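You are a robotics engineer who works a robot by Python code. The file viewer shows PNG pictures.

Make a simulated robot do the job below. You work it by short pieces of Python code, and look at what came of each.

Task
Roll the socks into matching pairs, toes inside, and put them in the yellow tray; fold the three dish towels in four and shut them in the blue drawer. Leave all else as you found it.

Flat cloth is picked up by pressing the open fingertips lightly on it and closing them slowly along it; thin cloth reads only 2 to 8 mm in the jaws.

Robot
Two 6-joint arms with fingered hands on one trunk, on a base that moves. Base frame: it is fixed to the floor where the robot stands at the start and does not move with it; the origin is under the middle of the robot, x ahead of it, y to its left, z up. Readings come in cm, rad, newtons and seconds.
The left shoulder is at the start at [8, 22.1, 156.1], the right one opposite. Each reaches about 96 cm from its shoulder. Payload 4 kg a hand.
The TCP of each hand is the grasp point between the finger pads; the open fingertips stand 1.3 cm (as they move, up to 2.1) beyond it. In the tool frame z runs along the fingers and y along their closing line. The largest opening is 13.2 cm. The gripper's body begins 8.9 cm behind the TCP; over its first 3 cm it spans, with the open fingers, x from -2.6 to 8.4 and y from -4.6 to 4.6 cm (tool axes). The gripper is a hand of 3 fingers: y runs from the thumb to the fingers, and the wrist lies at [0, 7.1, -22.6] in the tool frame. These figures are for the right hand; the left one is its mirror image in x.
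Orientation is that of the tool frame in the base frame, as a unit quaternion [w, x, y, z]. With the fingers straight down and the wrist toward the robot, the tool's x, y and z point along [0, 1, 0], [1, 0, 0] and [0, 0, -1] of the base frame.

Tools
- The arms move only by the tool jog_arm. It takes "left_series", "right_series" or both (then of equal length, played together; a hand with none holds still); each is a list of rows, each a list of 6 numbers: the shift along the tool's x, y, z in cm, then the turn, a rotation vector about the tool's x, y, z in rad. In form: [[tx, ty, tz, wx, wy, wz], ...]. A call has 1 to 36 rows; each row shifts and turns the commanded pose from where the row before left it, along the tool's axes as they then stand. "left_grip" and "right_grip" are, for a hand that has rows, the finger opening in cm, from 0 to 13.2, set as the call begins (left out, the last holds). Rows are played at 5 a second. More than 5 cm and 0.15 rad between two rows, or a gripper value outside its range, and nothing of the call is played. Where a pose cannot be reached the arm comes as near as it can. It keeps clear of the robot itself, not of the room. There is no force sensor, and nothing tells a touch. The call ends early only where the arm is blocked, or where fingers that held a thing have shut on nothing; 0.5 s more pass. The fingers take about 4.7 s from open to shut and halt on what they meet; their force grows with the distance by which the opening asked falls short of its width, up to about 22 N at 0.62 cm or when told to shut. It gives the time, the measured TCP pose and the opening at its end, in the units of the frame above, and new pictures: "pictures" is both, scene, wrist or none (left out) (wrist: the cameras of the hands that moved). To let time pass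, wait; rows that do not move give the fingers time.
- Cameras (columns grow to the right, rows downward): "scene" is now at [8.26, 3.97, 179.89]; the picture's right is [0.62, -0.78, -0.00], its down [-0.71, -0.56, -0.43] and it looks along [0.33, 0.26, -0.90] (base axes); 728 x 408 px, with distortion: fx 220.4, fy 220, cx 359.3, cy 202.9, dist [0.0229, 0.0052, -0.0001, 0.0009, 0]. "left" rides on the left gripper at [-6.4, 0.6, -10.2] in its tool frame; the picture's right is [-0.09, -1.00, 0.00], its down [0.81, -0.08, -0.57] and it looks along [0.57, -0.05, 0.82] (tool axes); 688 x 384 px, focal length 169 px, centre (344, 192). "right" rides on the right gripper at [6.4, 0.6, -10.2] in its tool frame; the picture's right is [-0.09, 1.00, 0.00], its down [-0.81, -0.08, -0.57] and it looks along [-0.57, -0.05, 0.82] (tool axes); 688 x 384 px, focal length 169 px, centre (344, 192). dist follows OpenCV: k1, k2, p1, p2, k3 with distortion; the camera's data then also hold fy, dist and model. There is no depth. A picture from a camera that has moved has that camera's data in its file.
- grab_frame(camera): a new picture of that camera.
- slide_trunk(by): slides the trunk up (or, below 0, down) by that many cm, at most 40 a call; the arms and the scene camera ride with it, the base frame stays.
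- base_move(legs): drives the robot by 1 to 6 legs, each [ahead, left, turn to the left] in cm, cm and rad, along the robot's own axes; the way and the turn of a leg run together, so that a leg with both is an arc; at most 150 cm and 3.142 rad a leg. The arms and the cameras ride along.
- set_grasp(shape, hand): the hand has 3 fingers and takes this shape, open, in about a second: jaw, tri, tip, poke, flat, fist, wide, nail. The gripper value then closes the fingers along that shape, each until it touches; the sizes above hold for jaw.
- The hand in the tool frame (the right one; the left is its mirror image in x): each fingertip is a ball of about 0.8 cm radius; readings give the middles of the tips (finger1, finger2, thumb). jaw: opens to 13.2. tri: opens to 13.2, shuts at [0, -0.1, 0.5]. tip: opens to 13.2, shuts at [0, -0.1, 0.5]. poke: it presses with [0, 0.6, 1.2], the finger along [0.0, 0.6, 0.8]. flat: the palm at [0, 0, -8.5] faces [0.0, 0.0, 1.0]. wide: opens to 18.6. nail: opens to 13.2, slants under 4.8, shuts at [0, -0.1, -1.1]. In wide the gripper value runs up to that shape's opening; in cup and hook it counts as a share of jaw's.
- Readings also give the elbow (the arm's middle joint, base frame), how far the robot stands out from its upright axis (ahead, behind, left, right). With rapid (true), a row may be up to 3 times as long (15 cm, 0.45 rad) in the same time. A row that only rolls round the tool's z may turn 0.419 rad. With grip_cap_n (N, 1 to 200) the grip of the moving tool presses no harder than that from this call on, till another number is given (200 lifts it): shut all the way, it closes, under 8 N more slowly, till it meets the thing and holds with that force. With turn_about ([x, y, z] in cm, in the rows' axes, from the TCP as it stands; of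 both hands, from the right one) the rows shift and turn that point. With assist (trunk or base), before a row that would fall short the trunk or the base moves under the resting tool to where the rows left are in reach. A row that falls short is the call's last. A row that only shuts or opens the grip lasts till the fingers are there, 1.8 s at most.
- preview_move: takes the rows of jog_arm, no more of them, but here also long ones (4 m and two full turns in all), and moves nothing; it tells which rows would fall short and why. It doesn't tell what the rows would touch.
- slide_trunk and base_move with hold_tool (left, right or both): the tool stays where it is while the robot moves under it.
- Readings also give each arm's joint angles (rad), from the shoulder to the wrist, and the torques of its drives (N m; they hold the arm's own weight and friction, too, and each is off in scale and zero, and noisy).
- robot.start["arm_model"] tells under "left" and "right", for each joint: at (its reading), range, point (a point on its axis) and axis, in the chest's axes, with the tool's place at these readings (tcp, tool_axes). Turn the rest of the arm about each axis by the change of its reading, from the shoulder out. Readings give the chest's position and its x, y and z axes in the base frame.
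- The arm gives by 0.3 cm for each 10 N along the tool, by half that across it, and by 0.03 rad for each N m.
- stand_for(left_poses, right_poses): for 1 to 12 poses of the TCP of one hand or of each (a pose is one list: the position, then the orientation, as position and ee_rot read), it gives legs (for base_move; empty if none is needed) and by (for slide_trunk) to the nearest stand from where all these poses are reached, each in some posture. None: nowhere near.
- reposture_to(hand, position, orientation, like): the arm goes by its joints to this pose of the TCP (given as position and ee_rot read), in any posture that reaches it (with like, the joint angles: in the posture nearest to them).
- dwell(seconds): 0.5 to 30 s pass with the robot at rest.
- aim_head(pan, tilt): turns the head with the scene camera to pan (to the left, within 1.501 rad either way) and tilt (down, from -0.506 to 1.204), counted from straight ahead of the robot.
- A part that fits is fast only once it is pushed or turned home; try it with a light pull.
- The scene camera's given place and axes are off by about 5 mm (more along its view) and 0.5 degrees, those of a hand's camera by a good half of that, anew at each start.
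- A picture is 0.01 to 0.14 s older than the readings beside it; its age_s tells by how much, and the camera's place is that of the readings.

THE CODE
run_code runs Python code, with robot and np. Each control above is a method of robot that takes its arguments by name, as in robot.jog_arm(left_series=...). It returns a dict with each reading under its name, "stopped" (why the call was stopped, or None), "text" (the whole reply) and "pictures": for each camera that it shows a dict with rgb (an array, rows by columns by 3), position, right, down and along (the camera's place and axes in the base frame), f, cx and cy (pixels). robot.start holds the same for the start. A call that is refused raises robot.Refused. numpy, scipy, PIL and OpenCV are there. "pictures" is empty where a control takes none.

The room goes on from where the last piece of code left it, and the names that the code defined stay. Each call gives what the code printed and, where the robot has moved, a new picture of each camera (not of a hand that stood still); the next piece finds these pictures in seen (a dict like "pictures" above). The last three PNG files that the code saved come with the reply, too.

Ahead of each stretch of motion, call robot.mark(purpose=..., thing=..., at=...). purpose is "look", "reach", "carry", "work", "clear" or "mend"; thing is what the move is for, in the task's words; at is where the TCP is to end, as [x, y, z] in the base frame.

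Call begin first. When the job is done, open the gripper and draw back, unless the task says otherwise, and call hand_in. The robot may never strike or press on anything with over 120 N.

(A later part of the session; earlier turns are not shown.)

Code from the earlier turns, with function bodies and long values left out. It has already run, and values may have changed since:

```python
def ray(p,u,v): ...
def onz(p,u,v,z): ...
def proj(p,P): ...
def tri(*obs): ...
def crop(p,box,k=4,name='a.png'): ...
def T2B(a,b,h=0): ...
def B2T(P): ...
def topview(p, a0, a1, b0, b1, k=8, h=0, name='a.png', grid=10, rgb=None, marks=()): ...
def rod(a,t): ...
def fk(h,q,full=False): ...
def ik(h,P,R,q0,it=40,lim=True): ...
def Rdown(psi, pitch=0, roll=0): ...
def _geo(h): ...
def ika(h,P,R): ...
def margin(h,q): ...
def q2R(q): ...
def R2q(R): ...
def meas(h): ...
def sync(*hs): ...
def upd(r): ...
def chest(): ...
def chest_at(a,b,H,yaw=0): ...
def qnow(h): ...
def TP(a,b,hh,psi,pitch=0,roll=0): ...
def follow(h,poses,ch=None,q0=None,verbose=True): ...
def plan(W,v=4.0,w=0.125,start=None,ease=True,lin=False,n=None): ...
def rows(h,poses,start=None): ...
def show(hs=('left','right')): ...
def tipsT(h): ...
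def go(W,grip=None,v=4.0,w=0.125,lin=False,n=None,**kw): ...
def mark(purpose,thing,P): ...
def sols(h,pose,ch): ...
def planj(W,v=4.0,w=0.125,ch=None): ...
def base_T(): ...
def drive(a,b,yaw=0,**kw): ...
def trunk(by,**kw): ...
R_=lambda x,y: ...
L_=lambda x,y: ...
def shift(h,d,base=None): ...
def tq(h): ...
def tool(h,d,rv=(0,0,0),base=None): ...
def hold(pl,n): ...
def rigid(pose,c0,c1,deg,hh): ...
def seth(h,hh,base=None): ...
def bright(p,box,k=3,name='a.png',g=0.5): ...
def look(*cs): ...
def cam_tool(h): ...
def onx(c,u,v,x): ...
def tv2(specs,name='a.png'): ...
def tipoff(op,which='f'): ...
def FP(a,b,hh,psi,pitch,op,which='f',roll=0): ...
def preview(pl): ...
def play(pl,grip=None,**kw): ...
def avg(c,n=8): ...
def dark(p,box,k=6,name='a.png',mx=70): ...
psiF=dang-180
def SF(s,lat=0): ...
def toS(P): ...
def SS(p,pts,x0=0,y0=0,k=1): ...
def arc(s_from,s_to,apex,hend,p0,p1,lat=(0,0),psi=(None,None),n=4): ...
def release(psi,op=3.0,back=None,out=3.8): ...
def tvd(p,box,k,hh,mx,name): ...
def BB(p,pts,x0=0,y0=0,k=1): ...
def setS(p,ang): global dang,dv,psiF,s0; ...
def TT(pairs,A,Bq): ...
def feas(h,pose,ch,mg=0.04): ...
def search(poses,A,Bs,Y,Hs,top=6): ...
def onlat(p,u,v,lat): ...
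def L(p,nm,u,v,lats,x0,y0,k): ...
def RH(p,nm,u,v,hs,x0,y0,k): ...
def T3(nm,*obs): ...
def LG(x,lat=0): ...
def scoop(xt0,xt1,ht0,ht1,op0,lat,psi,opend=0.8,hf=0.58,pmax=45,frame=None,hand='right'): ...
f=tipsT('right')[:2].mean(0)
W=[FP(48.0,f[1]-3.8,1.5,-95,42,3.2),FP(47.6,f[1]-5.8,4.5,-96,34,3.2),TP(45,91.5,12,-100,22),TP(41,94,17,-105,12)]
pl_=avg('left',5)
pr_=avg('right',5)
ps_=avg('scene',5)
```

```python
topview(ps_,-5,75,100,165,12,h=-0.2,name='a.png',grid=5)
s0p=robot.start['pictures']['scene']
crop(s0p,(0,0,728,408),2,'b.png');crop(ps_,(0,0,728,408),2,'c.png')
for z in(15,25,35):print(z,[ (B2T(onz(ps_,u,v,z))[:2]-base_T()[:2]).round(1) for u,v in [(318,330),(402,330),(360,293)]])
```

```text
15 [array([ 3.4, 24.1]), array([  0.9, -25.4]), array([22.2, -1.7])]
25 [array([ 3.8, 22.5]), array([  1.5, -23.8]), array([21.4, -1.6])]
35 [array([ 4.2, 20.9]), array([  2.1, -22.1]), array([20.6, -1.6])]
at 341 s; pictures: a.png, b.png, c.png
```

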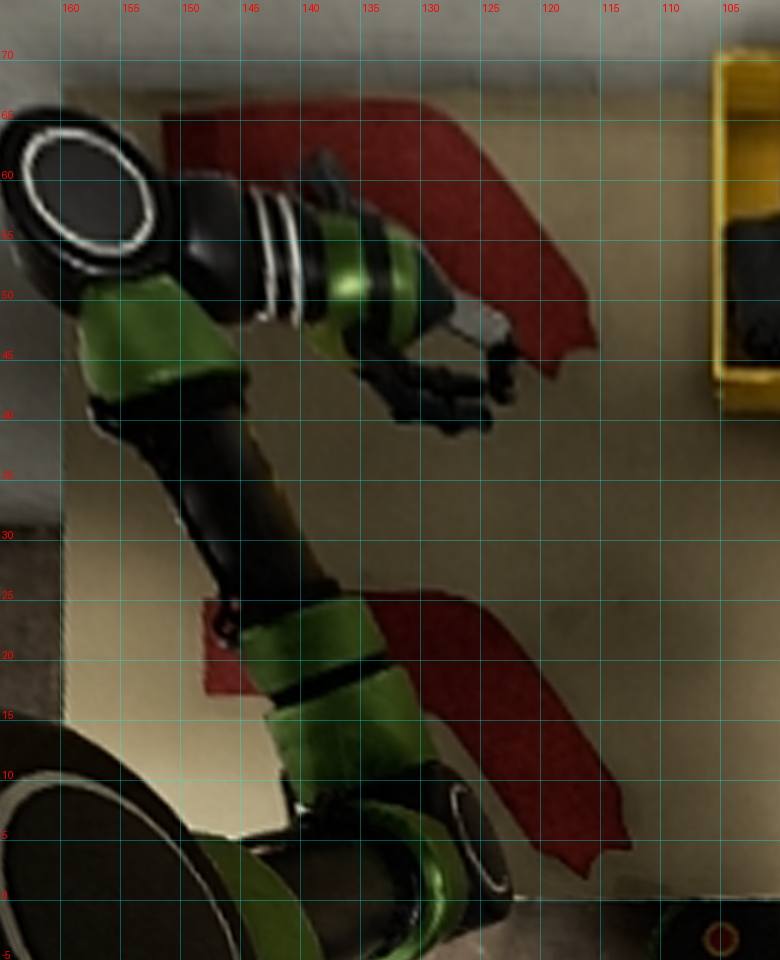

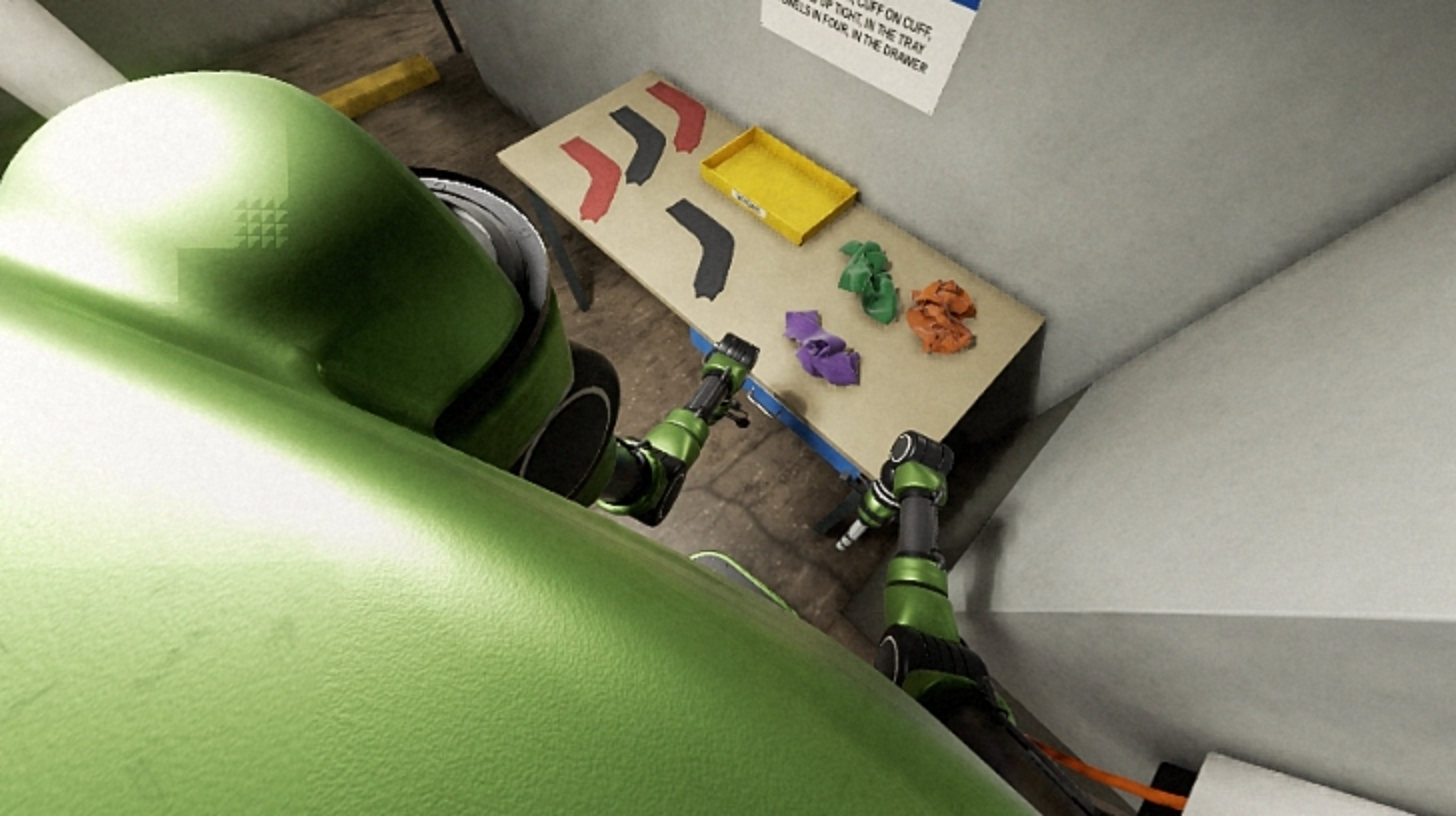

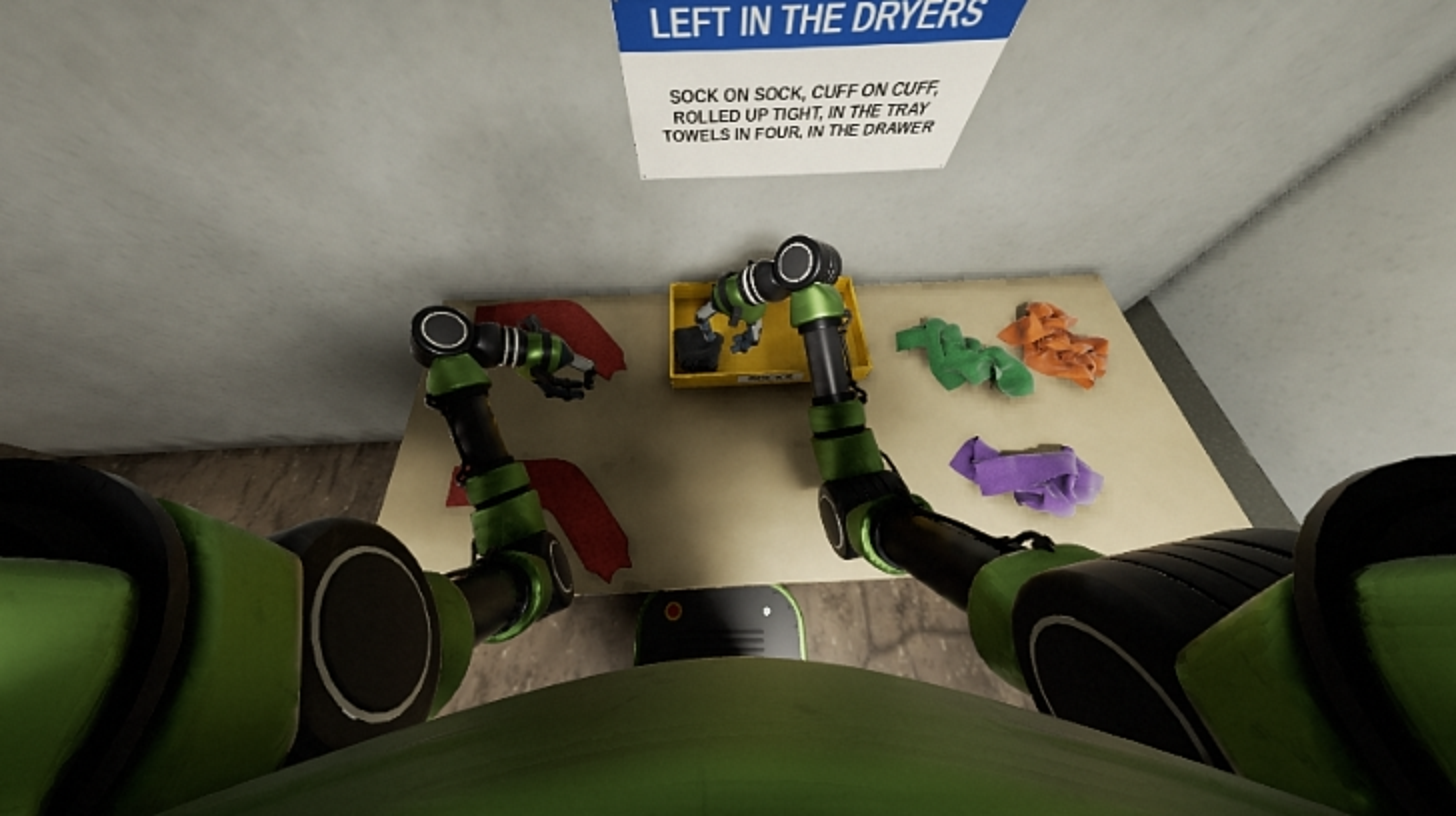

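```python
T3('sign BR',(s0p,933/2,113/2),(ps_,943/2,168/2));T3('sign BL',(s0p,761/2,25/2),(ps_,642/2,180/2))
print(B2T(onz(ps_,200/2,452/2,0)),B2T(onz(ps_,400/2,441/2,0)))
# candidates
for nm,pA,pB in [('across',[('left',TP(61.3,147.5,1,172,0)),('right',TP(49.0,120.3,1,-145,0))],[('left',TP(21.2,144.2,1.6,172,0)),('right',TP(7.9,117.3,1.6,-148,0))]),
                 ('across2',[('left',TP(61.3,147.5,1,160,0)),('right',TP(49.0,120.3,1,-56,0))],[('left',TP(21.2,144.2,1.6,160,0)),('right',TP(7.9,117.3,1.6,-59,0))])]:
    print(nm,search(pA,[-16,-13,-10],[118,122,126],[-0.15,0,0.15,0.3],[124,130,136,142],top=6))
    print(nm,search(pB,[-40,-34,-28],[122,128,134,140],[-0.15,0,0.15],[130,136,142],top=6))
```

```text
sign BR S [-28.9 -50.3] T [68.1 51.7 29.9] [0.36 0.36]
sign BL S [ 26.4 -43.5] T [ 68.  107.4  29.7] [0.14 0.14]
[ 67.49 294.64 -82.5 ] [ 68.02 221.34 -82.5 ]
across [(np.float64(0.213), -16, 122, -0.15, 142), (np.float64(0.207), -16, 118, -0.15, 142), (np.float64(0.19), -13, 122, -0.15, 142), (np.float64(0.18), -13, 122, 0, 142), (np.float64(0.179), -10, 122, -0.15, 142), (np.float64(0.161), -10, 122, 0.15, 142)]
across [(np.float64(0.074), -40, 122, -0.15, 142), (np.float64(0.053), -40, 122, 0, 142), (np.float64(0.048), -40, 122, -0.15, 136), (np.float64(0.035), -40, 122, 0.15, 142), (np.float64(0.03), -40, 122, 0, 136), (np.float64(0.026), -40, 122, -0.15, 130)]
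across2 [(0.351, -10, 118, 0, 142), (0.283, -10, 122, 0, 142), (0.276, -10, 118, -0.15, 136), (np.float64(0.274), -10, 126, -0.15, 142), (0.251, -13, 118, 0, 136), (np.float64(0.25), -13, 126, 0, 142)]
across2 [(0.181, -40, 122, -0.15, 142), (0.174, -28, 122, 0.15, 142), (0.174, -28, 122, 0, 142), (0.172, -28, 122, -0.15, 142), (0.162, -34, 122, -0.15, 142), (0.152, -40, 122, 0, 142)]
at 341 s; pictures: none, as the robot has not moved
```

```python
import linecache
out=''
for i in range(74,93):
    L_=linecache.getlines(f'code{i}')
    keep=[l for l in L_ if any(k in l for k in ('go(','play(','FP(','TP(','arc(','release('))]
    if keep: out+=f'--{i}\n'+''.join(l if l.endswith('\n') else l+'\n' for l in keep)
print(len(out));print(out[-7800:])
```

```text
3100
--74
p1=FP(*SF(5.6,-0.5),0.72,psiF,3,2.1,'t')
go({'right':[shift('right',[0,0,1.8],p1),p1]},v=[2,0.8],grip={'right':2.1})
pl=plan({'right':[FP(*SF(5.6,-0.5),0.72,psiF,6,0.3,'t')]},n=5,ease=False)
r=play(hold(pl,2),grip={'right':0},grip_cap_n=14);print(tq('right'))
r=go({'right':[FP(*SF(5.8,-.5),2.4,psiF,-8,0,'t'),FP(*SF(7.2,-.5),3.8,psiF,-30,0,'t')]},v=0.9)
--75
r=go({'right':[FP(*SF(9.0,-.6),3.7,psiF,-52,0,'t'),FP(*SF(9.8,-.7),1.9,psiF,-54,0,'t')]},v=0.9)
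    p=FP(*SF(8.6,lat),1.4,118,48,0.3);print(lat,preview({'left':[shift('left',[0,0,3],p),p]}))
--76
p=FP(*SF(8.4,3.3),1.5,118,48,0.3)
r=go({'left':[FP(*SF(8.4,6.5),5.5,118,48,0.3),FP(*SF(8.4,3.6),4.6,118,48,0.3)]},v=[2,1.2])
--77
r=go({'left':[FP(*SF(8.6,3.1),2.6,118,48,0.3),FP(*SF(8.7,3.0),1.3,118,48,0.3)]},v=0.7)
--78
pl=plan({'right':[FP(*SF(10.2,-1.0),2.0,psiF,-53,1.4,'t')]},n=5,ease=False)
play(pl,grip={'right':1.6},quiet=True)
r=go({'right':[FP(*SF(13.5,-1.6),2.3,psiF,-50,1.6,'t'),FP(*SF(14.5,-4),6,psiF,-35,1.6,'t'),TP(*SF(7,-4.5),7.5,psiF,18)]},v=[1.0,1.5,2.2])
--79
r=go({'right':[FP(*SF(3.2,-2.0),3.2,psiF,36,3.2),FP(*SF(3.8,-1.4),0.7,psiF,40,3.2)]},v=[1.6,1.0],grip={'right':3.2})
--80
    p=FP(*SF(s_,lat),0.6,psi,pit,3.0);print(s_,psi,pit,preview({'right':[p]}),feas('right',p,chest()))
--81
r=go({'right':[FP(*SF(4.6,-1.7),3.4,psiF-2,28,3.2),FP(*SF(5.0,-1.4),0.7,psiF-2,35,3.2)]},v=[1.6,1.0],grip={'right':3.2})
--82
go({'right':[FP(*SF(6.5,-1.4),0.55,psiF-1,35,3.2)]},v=0.6,quiet=True)
pl=plan({'right':[FP(*SF(7.9,-1.3),0.55,psiF,42,0.4)]},n=7,ease=False,lin=True)
r=play(hold(pl,2),grip={'right':0});print(tq('right'))
r=go({'left':[FP(*SF(8.7,3.6),3.4,118,48,0.3),FP(*SF(10,10),5.5,118,48,0.3)]},v=[1.2,2])
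--83
r=go({'right':arc(8.3,11.8,4.0,2.8,42,-55,(-1.3,-1.0),n=6)},v=1.2)
--84
go({'right':[TP(*SF(10.3,-1),3.3,psiF,-55),TP(*SF(9.0,-1),2.75,psiF,-55)]},v=0.8,quiet=True)
--85
go({'left':[FP(*SF(9.0,6),6,118,48,0.3),FP(*SF(9.0,3.3),4.8,118,48,0.3),FP(*SF(9.5,2.9),1.35,118,48,0.3)]},v=[2,1.2,0.8],quiet=True)
pl=plan({'right':[FP(*SF(9.9,-1.2),2.0,psiF,-53,1.4,'t')]},n=5,ease=False)
play(pl,grip={'right':1.6},quiet=True)
r=go({'right':[FP(*SF(15,-1.8),2.1,psiF,-50,1.6,'t'),FP(*SF(17,-3.5),6,psiF,-35,1.6,'t'),TP(*SF(6.5,-3),8.3,psiF,18)]},v=[1.0,1.5,2.2])
--86
r=go({'right':[FP(*SF(4.2,-1.6),3.6,psiF-3,28,2.2),FP(*SF(4.9,-1.3),0.6,psiF-3,37,2.2)]},v=[1.6,1.0],grip={'right':2.2})
pl=plan({'right':[FP(*SF(5.8,-1.2),0.5,psiF-2,40,1.6),FP(*SF(7.0,-1.2),0.5,psiF-1,44,0.3)]},n=6,ease=False,lin=True)
play({'right':pl['right'][:2]},quiet=True)
r=play(hold({'right':pl['right'][2:]},3),grip={'right':0});print(tq('right'))
--87
go({'left':[FP(*SF(9.5,3.8),3.6,118,48,0.3),FP(*SF(14,11),5.5,118,48,0.3)]},v=[1.2,2],quiet=True)
r=go({'right':[TP(*SF(7.9,-1.1),4.0,psiF,35),TP(*SF(9.5,-1),6.4,psiF,10),TP(*SF(11.8,-0.9),7.2,psiF,-20)]},v=1.1)
--91
    ps=TP(*SF(13.2,-0.8),6.8,psiF,pit);print(pit,feas('right',ps,chest()),sols('right',ps,chest()), 'wrist',B2T(ps[0]+ps[1]@np.array([0,7.1,-22.6])))
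mark('work','black socks',TP(*SF(13.2,-0.8),6.8,psiF,-62))
r=go({'right':[TP(*SF(13.2,-0.8),6.8,psiF,-62)]},w=0.1)
at 341 s; pictures: none, as the robot has not moved
```

```python
pA=[('left',TP(61.0,147.0,1,162,0)),('right',TP(48.8,120.1,1,-52.5,0))]
print(search(pA,[-16,-15,-14],[120,122,124,126],[-0.15,-0.1,-0.05,0],[142.1],top=8))
for y in(-0.05,):
    ch=chest_at(-14.5,123,142.1,y);print([(feas(h,p,ch),sols(h,p,ch)[:1]) for h,p in pA])
# mast front from the hand cameras
pl_=avg('left',2);crop(pl_,(250,230,450,384),4,'a.png');print(B2T(pl_['position']))
for u,v in[(297,270),(358,265),(300,330),(385,350)]:
    o,d=ray(pl_,u,v);o_=B2T(o);d_=B2T(o+d)-o_
    print(u,v,[(o_+d_*(a-o_[0])/d_[0]).round(1) for a in(-5,-10,-15,-20,-25)])
```

```text
[(np.float64(0.18), -14, 126, 0, 142.1), (np.float64(0.166), -14, 124, 0, 142.1), (np.float64(0.108), -14, 122, 0, 142.1), (np.float64(0.059), -14, 126, -0.05, 142.1), (np.float64(0.042), -15, 126, 0, 142.1), (np.float64(0.028), -14, 120, 0, 142.1), (np.float64(0.025), -15, 124, 0, 142.1), (np.float64(-0.012), -14, 124, -0.05, 142.1)]
[(np.float64(0.22622325935755166), [array([ 0.13,  0.71,  0.68,  0.37, -0.75,  2.56])]), (-9, [])]
[ 39.58 124.95  23.39]
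297 270 [array([ -5. , 115.9,  -3.7]), array([-10. , 114.9,  -6.7]), array([-15. , 113.9,  -9.8]), array([-20. , 112.9, -12.8]), array([-25. , 111.9, -15.8])]
358 265 [array([-5. , 97. , -2.8]), array([-10. ,  93.9,  -5.8]), array([-15. ,  90.8,  -8.7]), array([-20. ,  87.6, -11.7]), array([-25. ,  84.5, -14.6])]
300 330 [array([ -5. , 116.6,  10. ]), array([-10. , 115.6,   8.5]), array([-15. , 114.7,   7. ]), array([-20. , 113.8,   5.5]), array([-25. , 112.8,   4. ])]
385 350 [array([-5. , 98.9, 17.7]), array([-10. ,  96. ,  17.1]), array([-15. ,  93.1,  16.5]), array([-20. ,  90.2,  15.8]), array([-25. ,  87.2,  15.2])]
at 341 s; pictures: a.png
```

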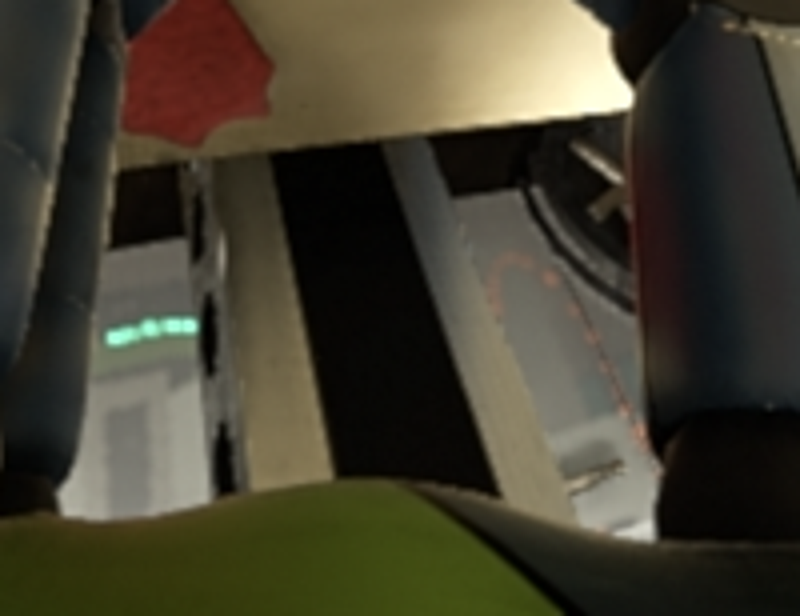

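```python
mark('reach','red socks',pA[1][1])
r=drive(-10.5,121.5,0);show()
pl_=avg('left',3);pr_=avg('right',3);ps_=avg('scene',3)
tv2([(pl_,(35,70,108,158),14,-0.2,0.7)],'a.png');tv2([(pr_,(35,70,108,158),14,-0.2,0.7)],'b.png');tv2([(ps_,(-4,70,108,158),12,-0.2,0.7)],'c.png')
```

```text
base [-10.42 121.58   0.  ]
left T [ 38.87 146.46  13.89] err [0. 0. 0.] rot 0.000 open 0.31 tips h [13.19 13.1  13.87]
right T [ 47.15 120.98  16.92] err [0. 0. 0.] rot 0.000 open 3.22 tips h [15.97 15.92 17.04]
at 343 s; pictures: scene, right, left, a.png, b.png, c.png
```

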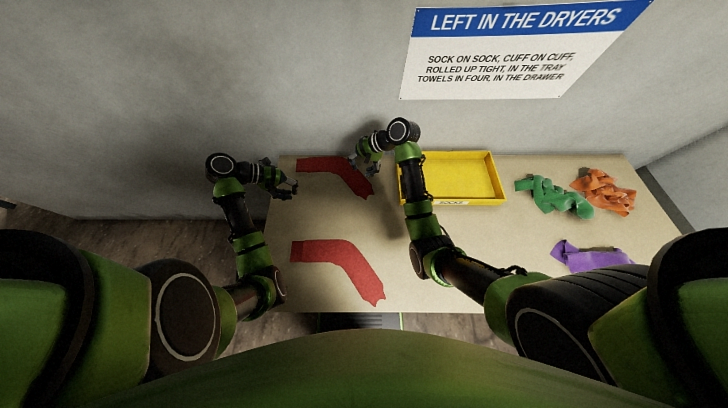

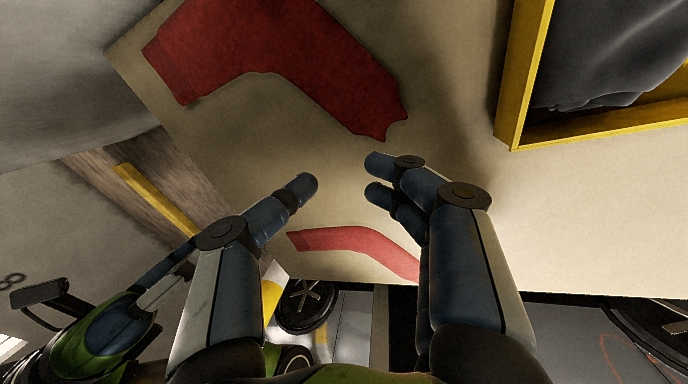

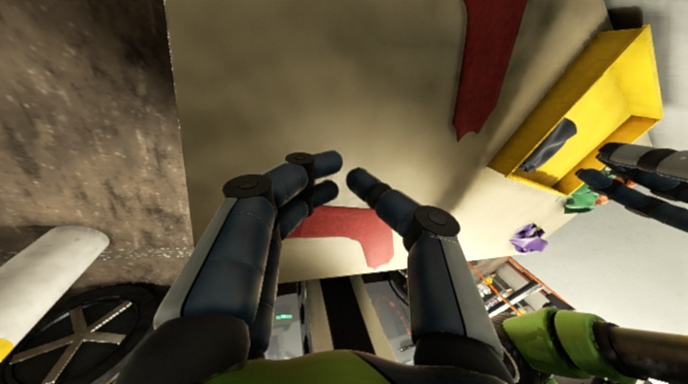

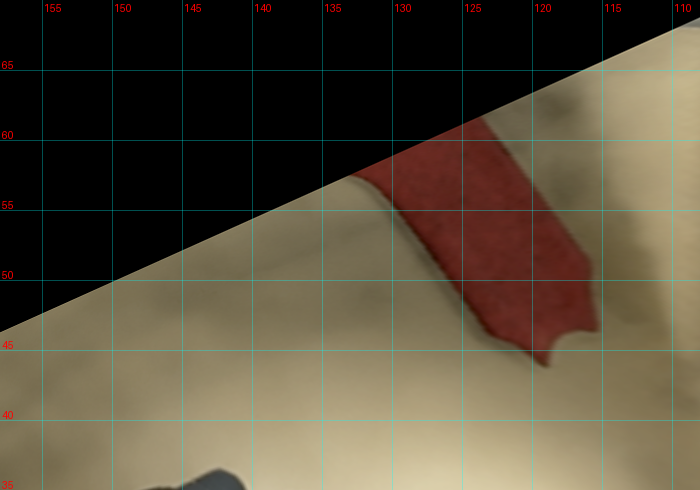

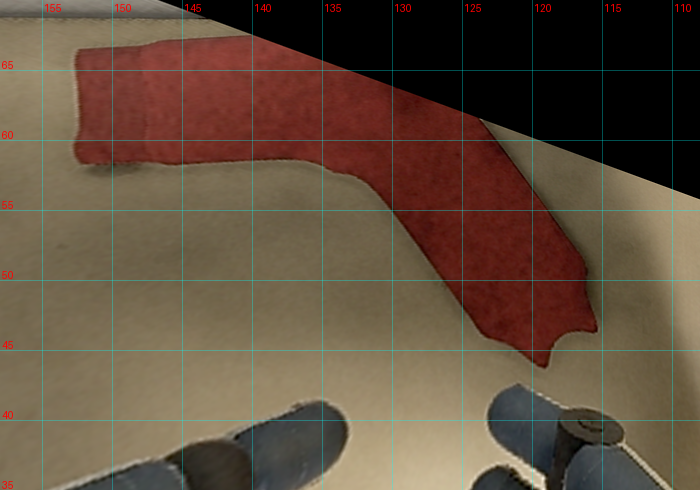

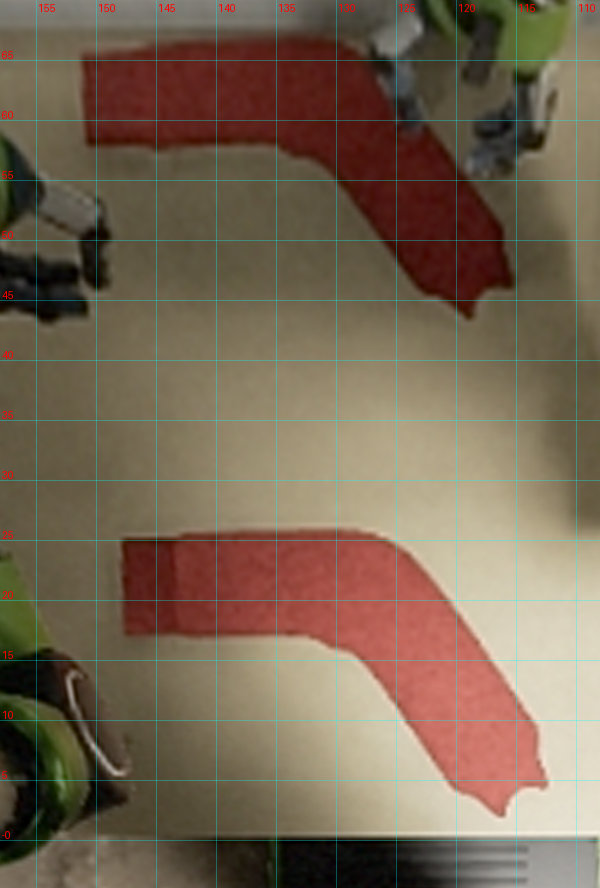

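```python
gL=TP(61.2,147.5,0.95,165,0);gR=TP(49.1,120.2,0.95,-53,-1)
Wl=[TP(52,147,9,140,6),seth('left',4,gL),seth('left',2.2,gL)]
Wr=[TP(48.3,120.5,9.5,-72,4),seth('right',4,gR),seth('right',2.2,gR)]
pl=plan({'left':Wl,'right':Wr},v=[3.5,3,1.5],w=0.14);follow('left',pl['left']);follow('right',pl['right'])
mark('reach','red socks',gR)
r=play(pl,grip={'left':3.2,'right':3.2})
pl_=avg('left',3);pr_=avg('right',3)
tv2([(pl_,(52,70,136,158),25,-0.1,0.7),(pr_,(40,58,110,130),25,-0.1,0.7)],'a.png');print(tipsT('left'),tipsT('right'));tL0=tq('left');tR0=tq('right')
```

```text
left n 11 margins [1.48 1.29 0.73 1.81 0.17 0.33] maxstep 0.17 end [ 0.1   0.57  0.97  0.3  -0.88  2.66] min|q6| 0.88
right n 11 margins [1.6  1.51 0.9  2.04 0.2  0.86] maxstep 0.11 end [-0.27  0.58  0.94  0.64 -1.76  1.24] min|q6| 1.58
left T [ 61.19 147.49   2.28] err [-0.01 -0.    0.08] rot 0.002 open 3.15 tips h [1.78 1.68 1.9 ]
right T [ 49.14 120.03   2.18] err [ 0.02 -0.17 -0.02] rot 0.005 open 3.22 tips h [1.74 1.69 1.75]
[[ 59.2  149.33   1.78]
 [ 58.6  146.97   1.68]
 [ 63.65 146.87   1.9 ]] [[ 51.54 118.84   1.74]
 [ 49.61 117.42   1.69]
 [ 47.65 122.02   1.75]]
at 346 s; pictures: scene, right, left, a.png
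```

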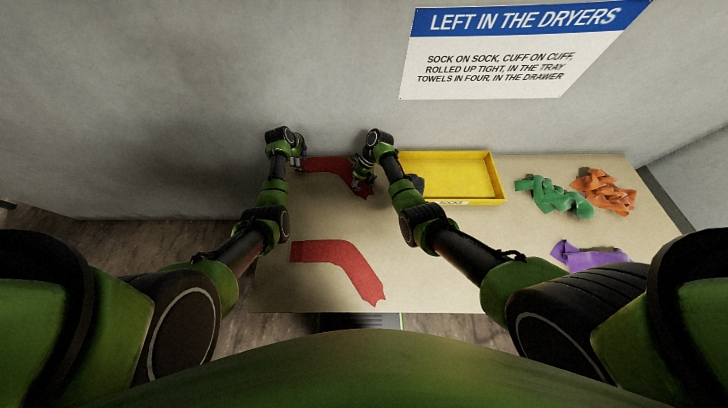

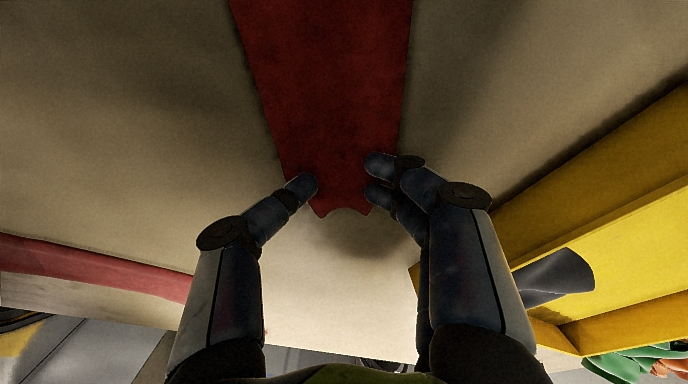

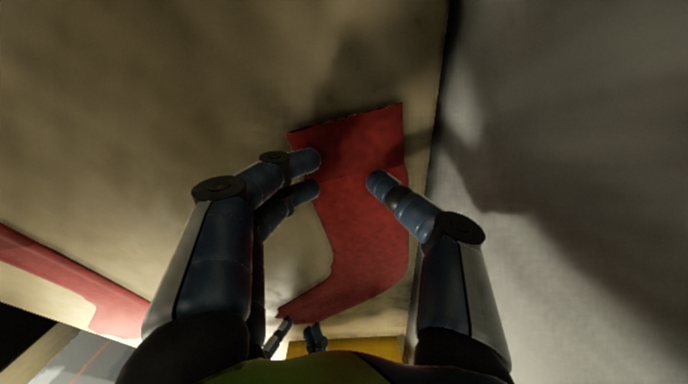

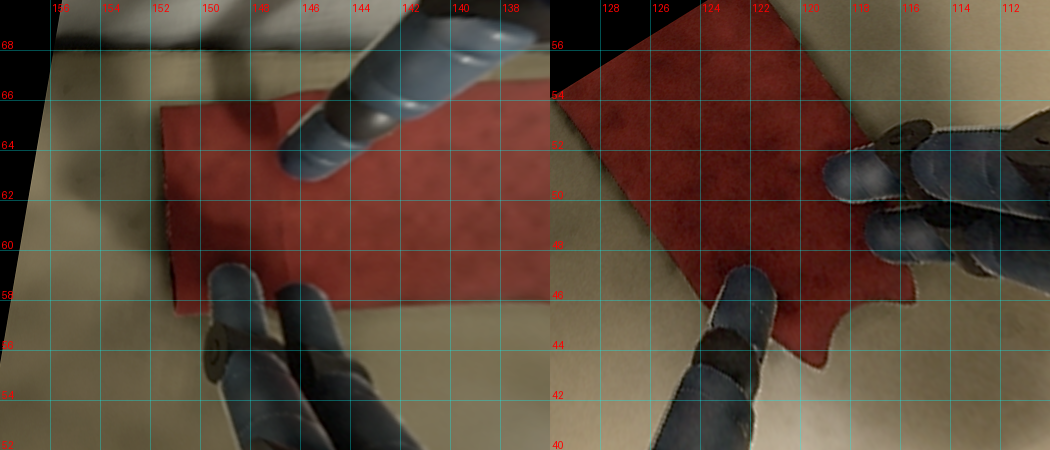

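```python
gL=TP(61.3,147.4,0.88,165,-1);gR=TP(49.1,120.2,0.95,-53,-0.5)
go({'left':[gL],'right':[gR]},n=3)
print(tq('left')-tL0,tq('right')-tR0)
mark('carry','red socks',TP(7.65,117.4,1.6,-55,0))
r=play(hold({'left':[shift('left',[0,0,0.04],gL)],'right':[shift('right',[0,0,0.04],gR)]},8),grip={'left':0,'right':0},grip_cap_n=14)
pl_=avg('left',3);pr_=avg('right',3);bright(pl_,(250,70,450,260),4,'a.png',0.7);bright(pr_,(250,70,450,260),4,'b.png',0.6)
```

```text
left T [ 61.25 147.44   1.1 ] err [-0.04  0.05  0.22] rot 0.006 open 3.17 tips h [0.63 0.76 0.69]
right T [ 49.14 120.1    1.1 ] err [ 0.03 -0.1   0.15] rot 0.003 open 3.25 tips h [0.65 0.58 0.68]
[-1.03 -1.29 -1.41 -0.18 -0.01  0.08] [ 0.68 -0.69 -1.   -0.25  0.11 -0.07]
left T [ 61.28 147.4    1.15] err [-0.02  0.01  0.23] rot 0.006 open 0.0 tips h [0.62 0.55 0.81]
right T [ 49.17 120.08   1.14] err [ 0.06 -0.12  0.15] rot 0.005 open 0.0 tips h [0.59 0.57 0.73]
at 351 s; pictures: scene, right, left, a.png, b.png
```

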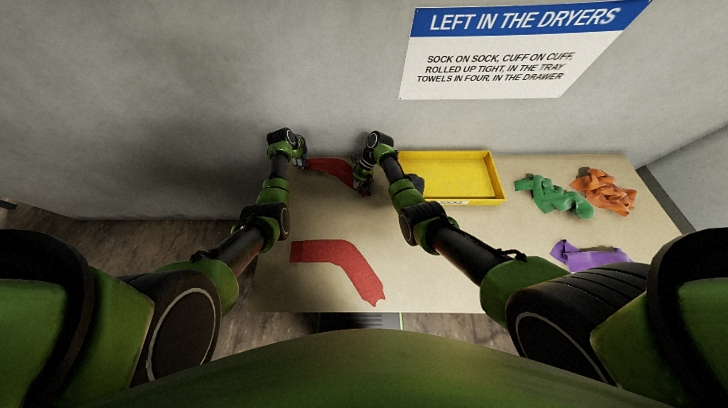

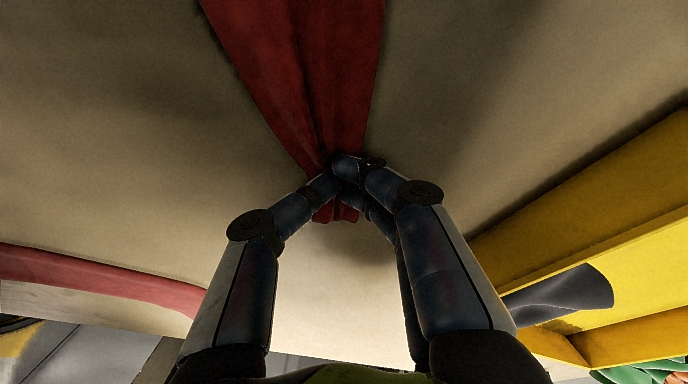

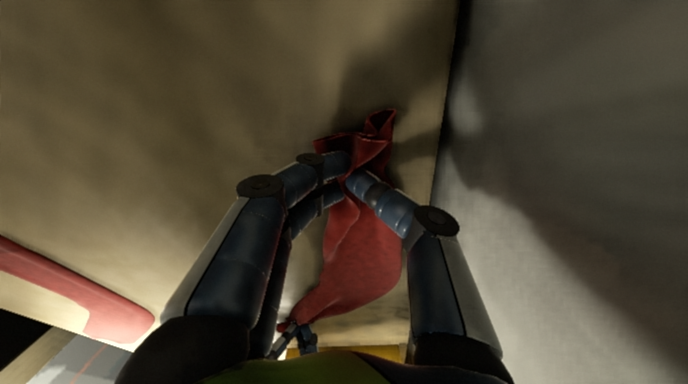

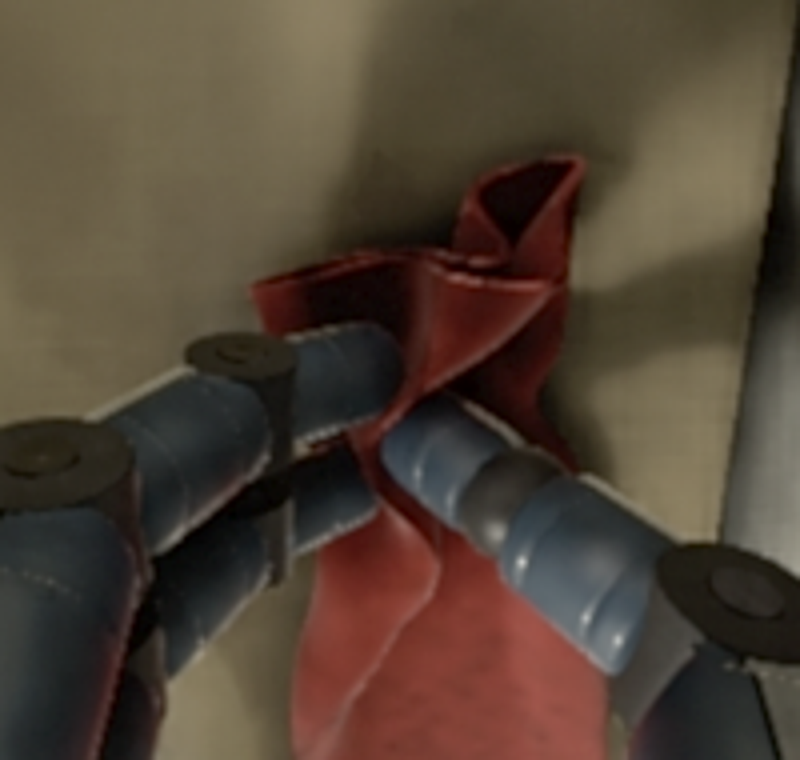

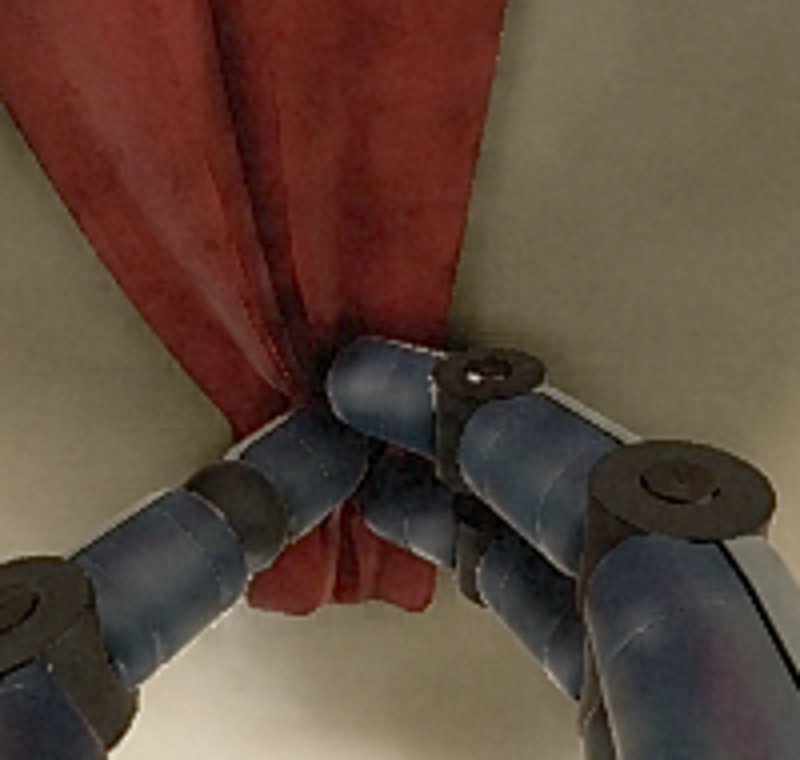

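```python
r=go({'left':[shift('left',[-0.8,-0.4,3.5])],'right':[shift('right',[-0.5,0.3,3.5])]},v=1.0)
pl_=avg('left',3);pr_=avg('right',3);bright(pl_,(250,70,450,260),4,'a.png',0.7);bright(pr_,(250,70,450,260),4,'b.png',0.6)
```

```text
left T [ 60.41 146.99   4.49] err [-0.09 -0.    0.07] rot 0.004 open 0.0 tips h [3.96 3.89 4.14]
right T [ 48.61 120.37   4.43] err [-0.01 -0.13 -0.06] rot 0.003 open 0.0 tips h [3.85 3.86 4.02]
at 353 s; pictures: scene, right, left, a.png, b.png
```

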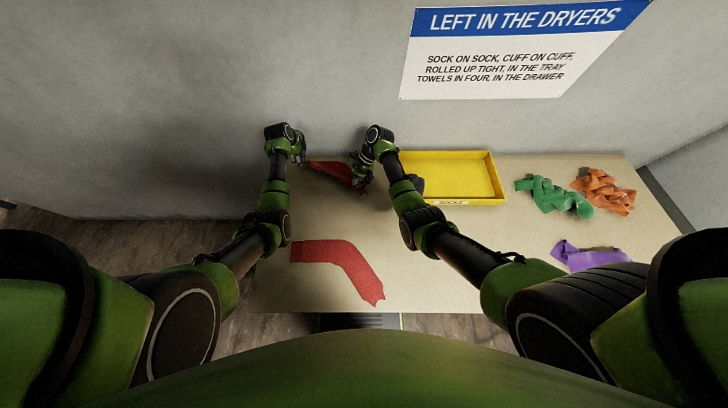

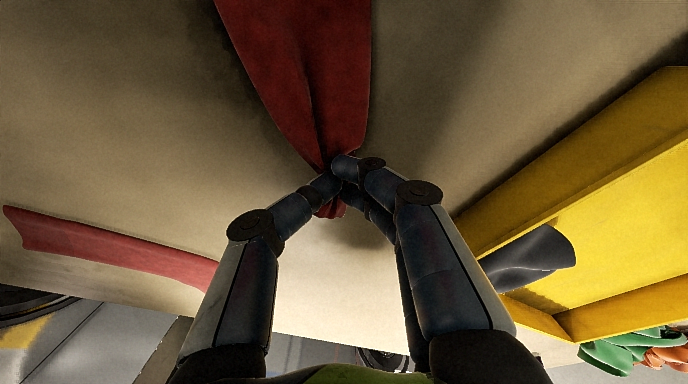

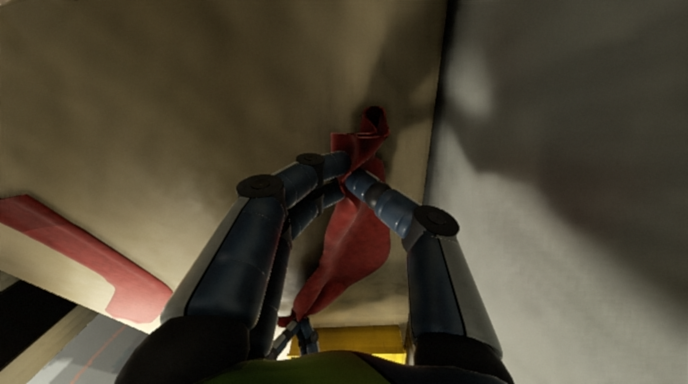

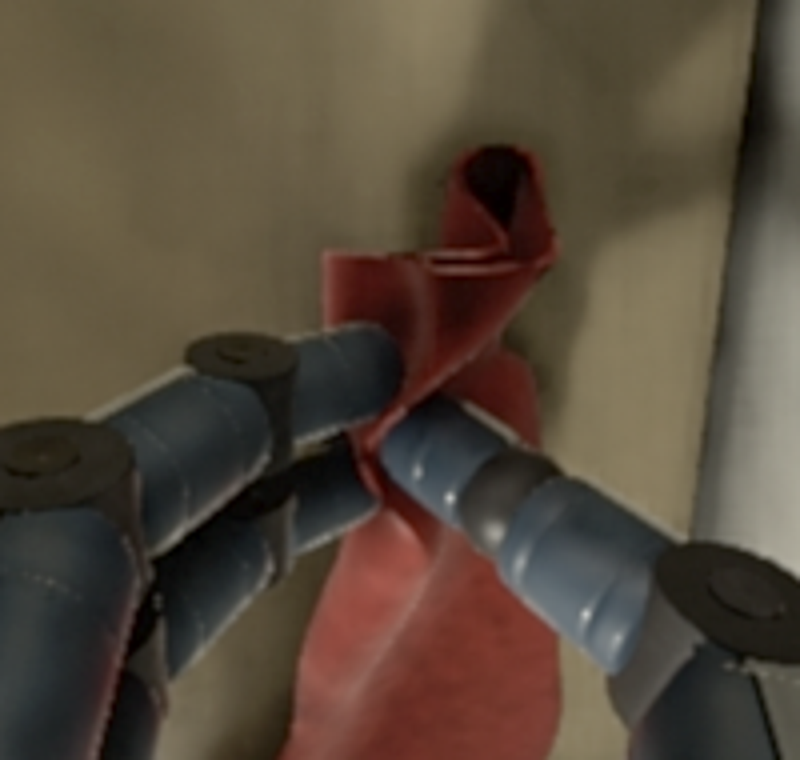

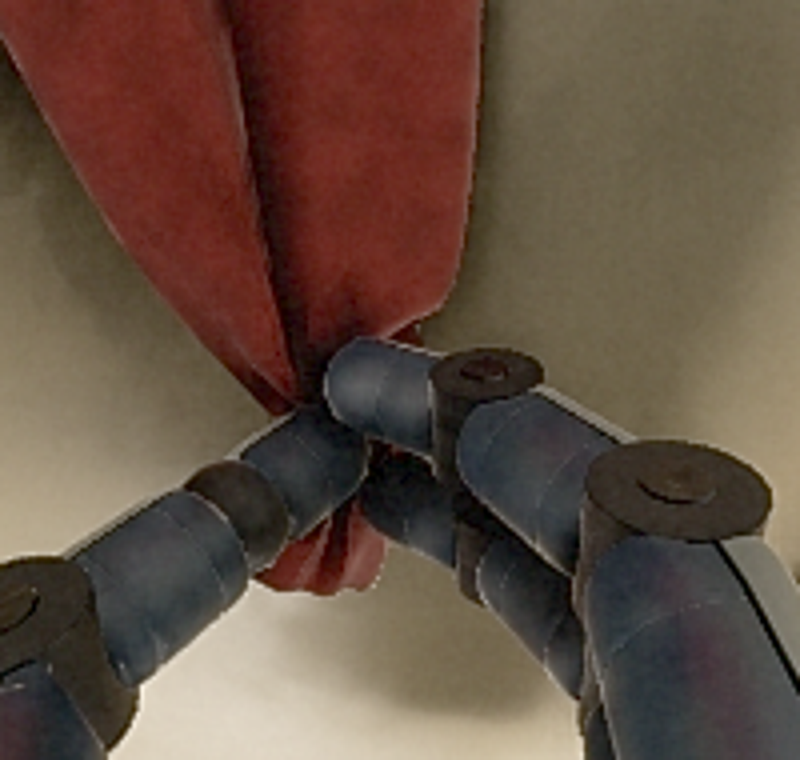

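```python
setS((3.2,114.4),36)
tL=TP(20.85,144.1,1.7,163.2,-1);tR=TP(7.65,117.4,1.7,-54.8,-0.5)
nB=np.array([0.896,-0.443])
def off(p,n,z): return shift('x',[n*nB[0],n*nB[1],z],p)
pPlace=[('left',tL),('right',tR),('left',off(tL,7.5,13)),('right',off(tR,7.5,13))]
pRoll=[('right',TP(*SF(2,0),1.3,psiF,5)),('right',TP(*SF(11,-1),2.8,psiF,-54)),('right',TP(*SF(5,-1),2,psiF,42)),('right',TP(*SF(17,-1),5,psiF,-60)),('right',TP(*SF(13,-1),2,psiF,44)),('left',FP(*SF(9,3.3),1.4,126,48,0.3)),('left',FP(*SF(15,3.3),1.8,126,48,0.3))]
A_=[-36,-32,-28,-24];B_=[122,126,130,134,138,142];Y_=[-0.3,-0.15,0,0.1]
print(search(pPlace,A_,B_,Y_,[142.1],top=8))
print(search(pRoll,A_,B_,Y_,[142.1],top=8))
print(search(pRoll+pPlace,A_,B_,Y_,[142.1],top=8))
```

```text
[(-0.119, -36, 122, -0.3, 142.1), (-0.154, -32, 122, -0.3, 142.1), (-0.156, -36, 122, -0.15, 142.1), (-0.173, -36, 126, -0.3, 142.1), (-0.178, -28, 122, -0.3, 142.1), (-0.181, -32, 122, -0.15, 142.1), (-0.191, -36, 122, 0, 142.1), (-0.192, -24, 122, -0.3, 142.1)]
[(np.float64(0.077), -24, 134, -0.3, 142.1), (np.float64(0.035), -28, 130, -0.15, 142.1), (np.float64(-0.008), -32, 126, 0.1, 142.1), (np.float64(-0.009), -32, 130, 0, 142.1), (np.float64(-0.023), -28, 138, -0.3, 142.1), (np.float64(-0.034), -28, 126, 0, 142.1), (np.float64(-0.037), -28, 126, 0.1, 142.1), (-0.047, -24, 130, -0.15, 142.1)]
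[(-0.203, -24, 122, -0.15, 142.1), (-0.215, -24, 122, 0, 142.1), (-0.217, -28, 122, 0, 142.1), (-0.226, -24, 122, 0.1, 142.1), (-0.229, -32, 122, 0.1, 142.1), (-0.233, -28, 122, 0.1, 142.1), (-0.255, -24, 126, -0.3, 142.1), (-0.27, -24, 126, -0.15, 142.1)]
at 353 s; pictures: none, as the robot has not moved
```

```python
for st in [(-28,122,0),(-34,124,-0.15),(-28,130,-0.15)]:
    ch=chest_at(st[0],st[1],142.1,st[2]);print(st)
    for h,p in pPlace+pRoll: print('  ',h,B2T(p[0]).round(0),round(feas(h,p,ch),2),[q.round(2) for q in ika(h,ch[1].T@(p[0]-ch[0]),ch[1].T@p[1]) if q[4]<0][:1])
```

```text
(-28, 122, 0)
   left [ 21. 144.   2.] 0.25 [array([ 0.06, -0.09,  1.84,  0.24, -1.11,  2.75])]
   right [  8. 117.   2.] 0.14 [array([-0.36, -0.11,  1.86,  0.7 , -1.87,  1.49])]
   left [ 28. 141.  15.] 0.09 [array([-0.03,  0.17,  1.93,  0.17, -1.44,  2.91])]
   right [ 14. 114.  15.] -0.22 [array([-0.22,  0.12,  1.99,  0.83, -2.22,  1.67])]
   right [  5. 116.   1.] -0.01 [array([-0.53, -0.48,  2.12,  0.09, -0.86,  3.01])]
   right [ 13. 120.   3.] -0.08 [array([-0.57,  0.42,  1.11, -0.01, -1.77,  3.08])]
   right [  8. 117.   2.] 0.03 [array([-0.38, -0.64,  1.92,  2.09, -0.28,  1.  ])]
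   right [ 18. 124.   5.] -0.09 [array([-0.58,  0.76,  0.54, -0.02, -1.65,  3.09])]
   right [ 14. 121.   2.] -0.06 [array([-0.48, -0.44,  1.81,  2.17, -0.19,  0.94])]
   left [  9. 122.   2.] 0.46 [array([-0.26, -0.51,  1.81,  1.85, -0.71,  1.19])]
   left [ 14. 126.   3.] 0.36 [array([-0.04, -0.41,  1.76,  1.7 , -0.91,  1.32])]
(-34, 124, -0.15)
   left [ 21. 144.   2.] 0.23 [array([ 0.19, -0.02,  1.76,  0.23, -1.1 ,  2.77])]
   right [  8. 117.   2.] 0.09 [array([-0.41,  0.12,  1.6 ,  0.69, -1.91,  1.39])]
   left [ 28. 141.  15.] 0.08 [array([ 0.11,  0.24,  1.84,  0.16, -1.41,  2.92])]
   right [ 14. 114.  15.] -0.2 [array([-0.31,  0.34,  1.68,  0.79, -2.21,  1.54])]
   right [  5. 116.   1.] 0.22 [array([-0.48, -0.25,  1.96,  0.26, -0.95,  2.78])]
   right [ 13. 120.   3.] 0.01 [array([-0.62,  0.76,  0.52, -0.04, -1.52,  2.99])]
   right [  8. 117.   2.] 0.2 [array([-0.32, -0.42,  1.81,  1.62, -0.45,  1.45])]
   right [ 18. 124.   5.] -9 []
   right [ 14. 121.   2.] 0.09 [array([-0.44, -0.23,  1.65,  1.7 , -0.34,  1.4 ])]
   left [  9. 122.   2.] 0.44 [array([-0.11, -0.44,  1.77,  1.81, -0.71,  1.23])]
   left [ 14. 126.   3.] 0.23 [array([ 0.09, -0.34,  1.71,  1.69, -0.89,  1.34])]
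(-28, 130, -0.15)
   left [ 21. 144.   2.] 0.03 [array([ 0.01, -0.17,  1.92,  0.11, -1.07,  2.97])]
   right [  8. 117.   2.] -0.0 [array([-0.29, -0.07,  1.82,  0.68, -2.01,  1.31])]
   left [ 28. 141.  15.] -0.06 [array([-0.05,  0.11,  2.01,  0.06, -1.44,  3.06])]
   right [ 14. 114.  15.] -0.32 [array([-0.19,  0.18,  1.91,  0.83, -2.33,  1.51])]
   right [  5. 116.   1.] 0.45 [array([-0.31, -0.45,  2.1 ,  0.4 , -0.96,  2.55])]
   right [ 13. 120.   3.] 0.07 [array([-0.57,  0.4 ,  1.13, -0.05, -1.77,  2.93])]
   right [  8. 117.   2.] 0.32 [array([ 0.01, -0.57,  1.9 ,  1.62, -0.78,  1.36])]
   right [ 18. 124.   5.] 0.03 [array([-0.6 ,  0.73,  0.6 , -0.06, -1.67,  2.97])]
   right [ 14. 121.   2.] 0.28 [array([-0.25, -0.41,  1.78,  1.71, -0.53,  1.35])]
   left [  9. 122.   2.] 0.09 [array([-0.55, -0.51,  1.81,  2.32, -0.34,  0.78])]
   left [ 14. 126.   3.] 0.33 [array([-0.25, -0.45,  1.79,  1.88, -0.58,  1.19])]
at 353 s; pictures: none, as the robot has not moved
```

```python
pPlace=[('left',tL),('right',tR),('left',off(tL,7.5,11.5)),('right',off(tR,7.5,11.5))]
A_=[-32,-28,-24,-20,-16];B_=[118,122,126,130,134];Y_=[-0.3,-0.15,0]
print(search(pPlace,A_,B_,Y_,[148,154],top=8))
print(search(pRoll,A_,[126,130,134,138],[-0.45,-0.3,-0.15],[142,148,154],top=8))
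print(search(pRoll+pPlace,A_,B_,Y_,[148,154],top=8))
```

```text
[(0.184, -32, 118, -0.3, 154), (0.166, -20, 118, 0, 154), (0.156, -32, 118, -0.15, 154), (0.144, -28, 118, -0.15, 154), (0.141, -24, 118, 0, 154), (np.float64(0.14), -28, 118, -0.3, 154), (np.float64(0.132), -24, 118, -0.15, 154), (0.131, -32, 118, 0, 154)]
[(np.float64(0.1), -20, 138, -0.45, 148), (np.float64(0.075), -24, 134, -0.3, 142), (np.float64(0.071), -16, 134, -0.45, 142), (np.float64(0.062), -20, 138, -0.45, 142), (np.float64(0.055), -16, 134, -0.45, 148), (np.float64(0.035), -28, 130, -0.15, 142), (np.float64(0.026), -20, 130, -0.45, 142), (np.float64(0.002), -20, 130, -0.3, 142)]
[(np.float64(-0.114), -20, 126, 0, 154), (-0.119, -20, 126, 0, 148), (-0.131, -24, 126, 0, 148), (np.float64(-0.156), -16, 130, 0, 154), (np.float64(-0.17), -24, 122, 0, 148), (-0.178, -20, 130, -0.3, 148), (-0.179, -16, 130, -0.3, 148), (-0.183, -24, 130, -0.15, 148)]
at 353 s; pictures: none, as the robot has not moved
```

```python
ch=chest_at(-28,121,142.1,0)
for ro in(-25,-18,18,25):
    p=off(TP(7.65,117.4,1.7,-60,0,ro),7.5,13.5);print(ro,feas('right',p,ch),sols('right',p,ch)[:1])
for psi in(163,155,150):
    p=off(TP(20.85,144.1,1.7,psi,0),7.5,13.5);print(psi,feas('left',p,ch),sols('left',p,ch)[:1])
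```

```text
-25 -0.34320334215545945 []
-18 -0.30239282604182316 []
18 0.04653724307430829 [array([-0.17, -0.06,  2.18,  0.84, -1.96,  1.5 ])]
25 0.14180828347067354 [array([-0.14, -0.14,  2.23,  0.85, -1.87,  1.39])]
163 0.11031483126555486 [array([-0.  ,  0.16,  1.95,  0.19, -1.44,  2.89])]
155 0.2466508006336241 [array([ 0.02,  0.17,  1.94,  0.29, -1.47,  2.75])]
150 0.3294445945254423 [array([ 0.03,  0.18,  1.93,  0.35, -1.49,  2.67])]
at 353 s; pictures: none, as the robot has not moved
```

```python
hiL=off(TP(20.85,144.1,1.7,160,0),7.5,13.5);hiR=off(TP(7.65,117.4,1.7,-60,0,22),7.5,13.5)
D=[17.6,0.6,0]
Wl=[TP(57,145.5,9.5,163,0),shift('x',D,hiL)];Wr=[TP(44.5,119,9.5,-55,0,8),shift('x',D,hiR)]
r=go({'left':Wl,'right':Wr},v=[2,2.8])
r=drive(-28,121,0);show()
pl_=avg('left',3);pr_=avg('right',3);ps_=avg('scene',3)
tv2([(ps_,(-4,50,108,158),14,-0.2,0.7)],'c.png')
```

```text
left T [ 45.16 141.3   15.29] err [-0.01 -0.07  0.09] rot 0.002 open 0.0 tips h [14.75 14.69 14.96]
right T [ 32.01 114.5   15.18] err [ 0.02 -0.18 -0.02] rot 0.006 open 0.0 tips h [15.15 14.21 14.8 ]
base [-28.44 120.54   0.  ]
left T [ 27.69 140.51  15.25] err [0. 0. 0.] rot 0.000 open 0.0 tips h [14.71 14.65 14.92]
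right T [ 14.43 113.76  15.18] err [0. 0. 0.] rot 0.000 open 0.0 tips h [15.16 14.21 14.8 ]
at 359 s; pictures: scene, right, left, c.png
```

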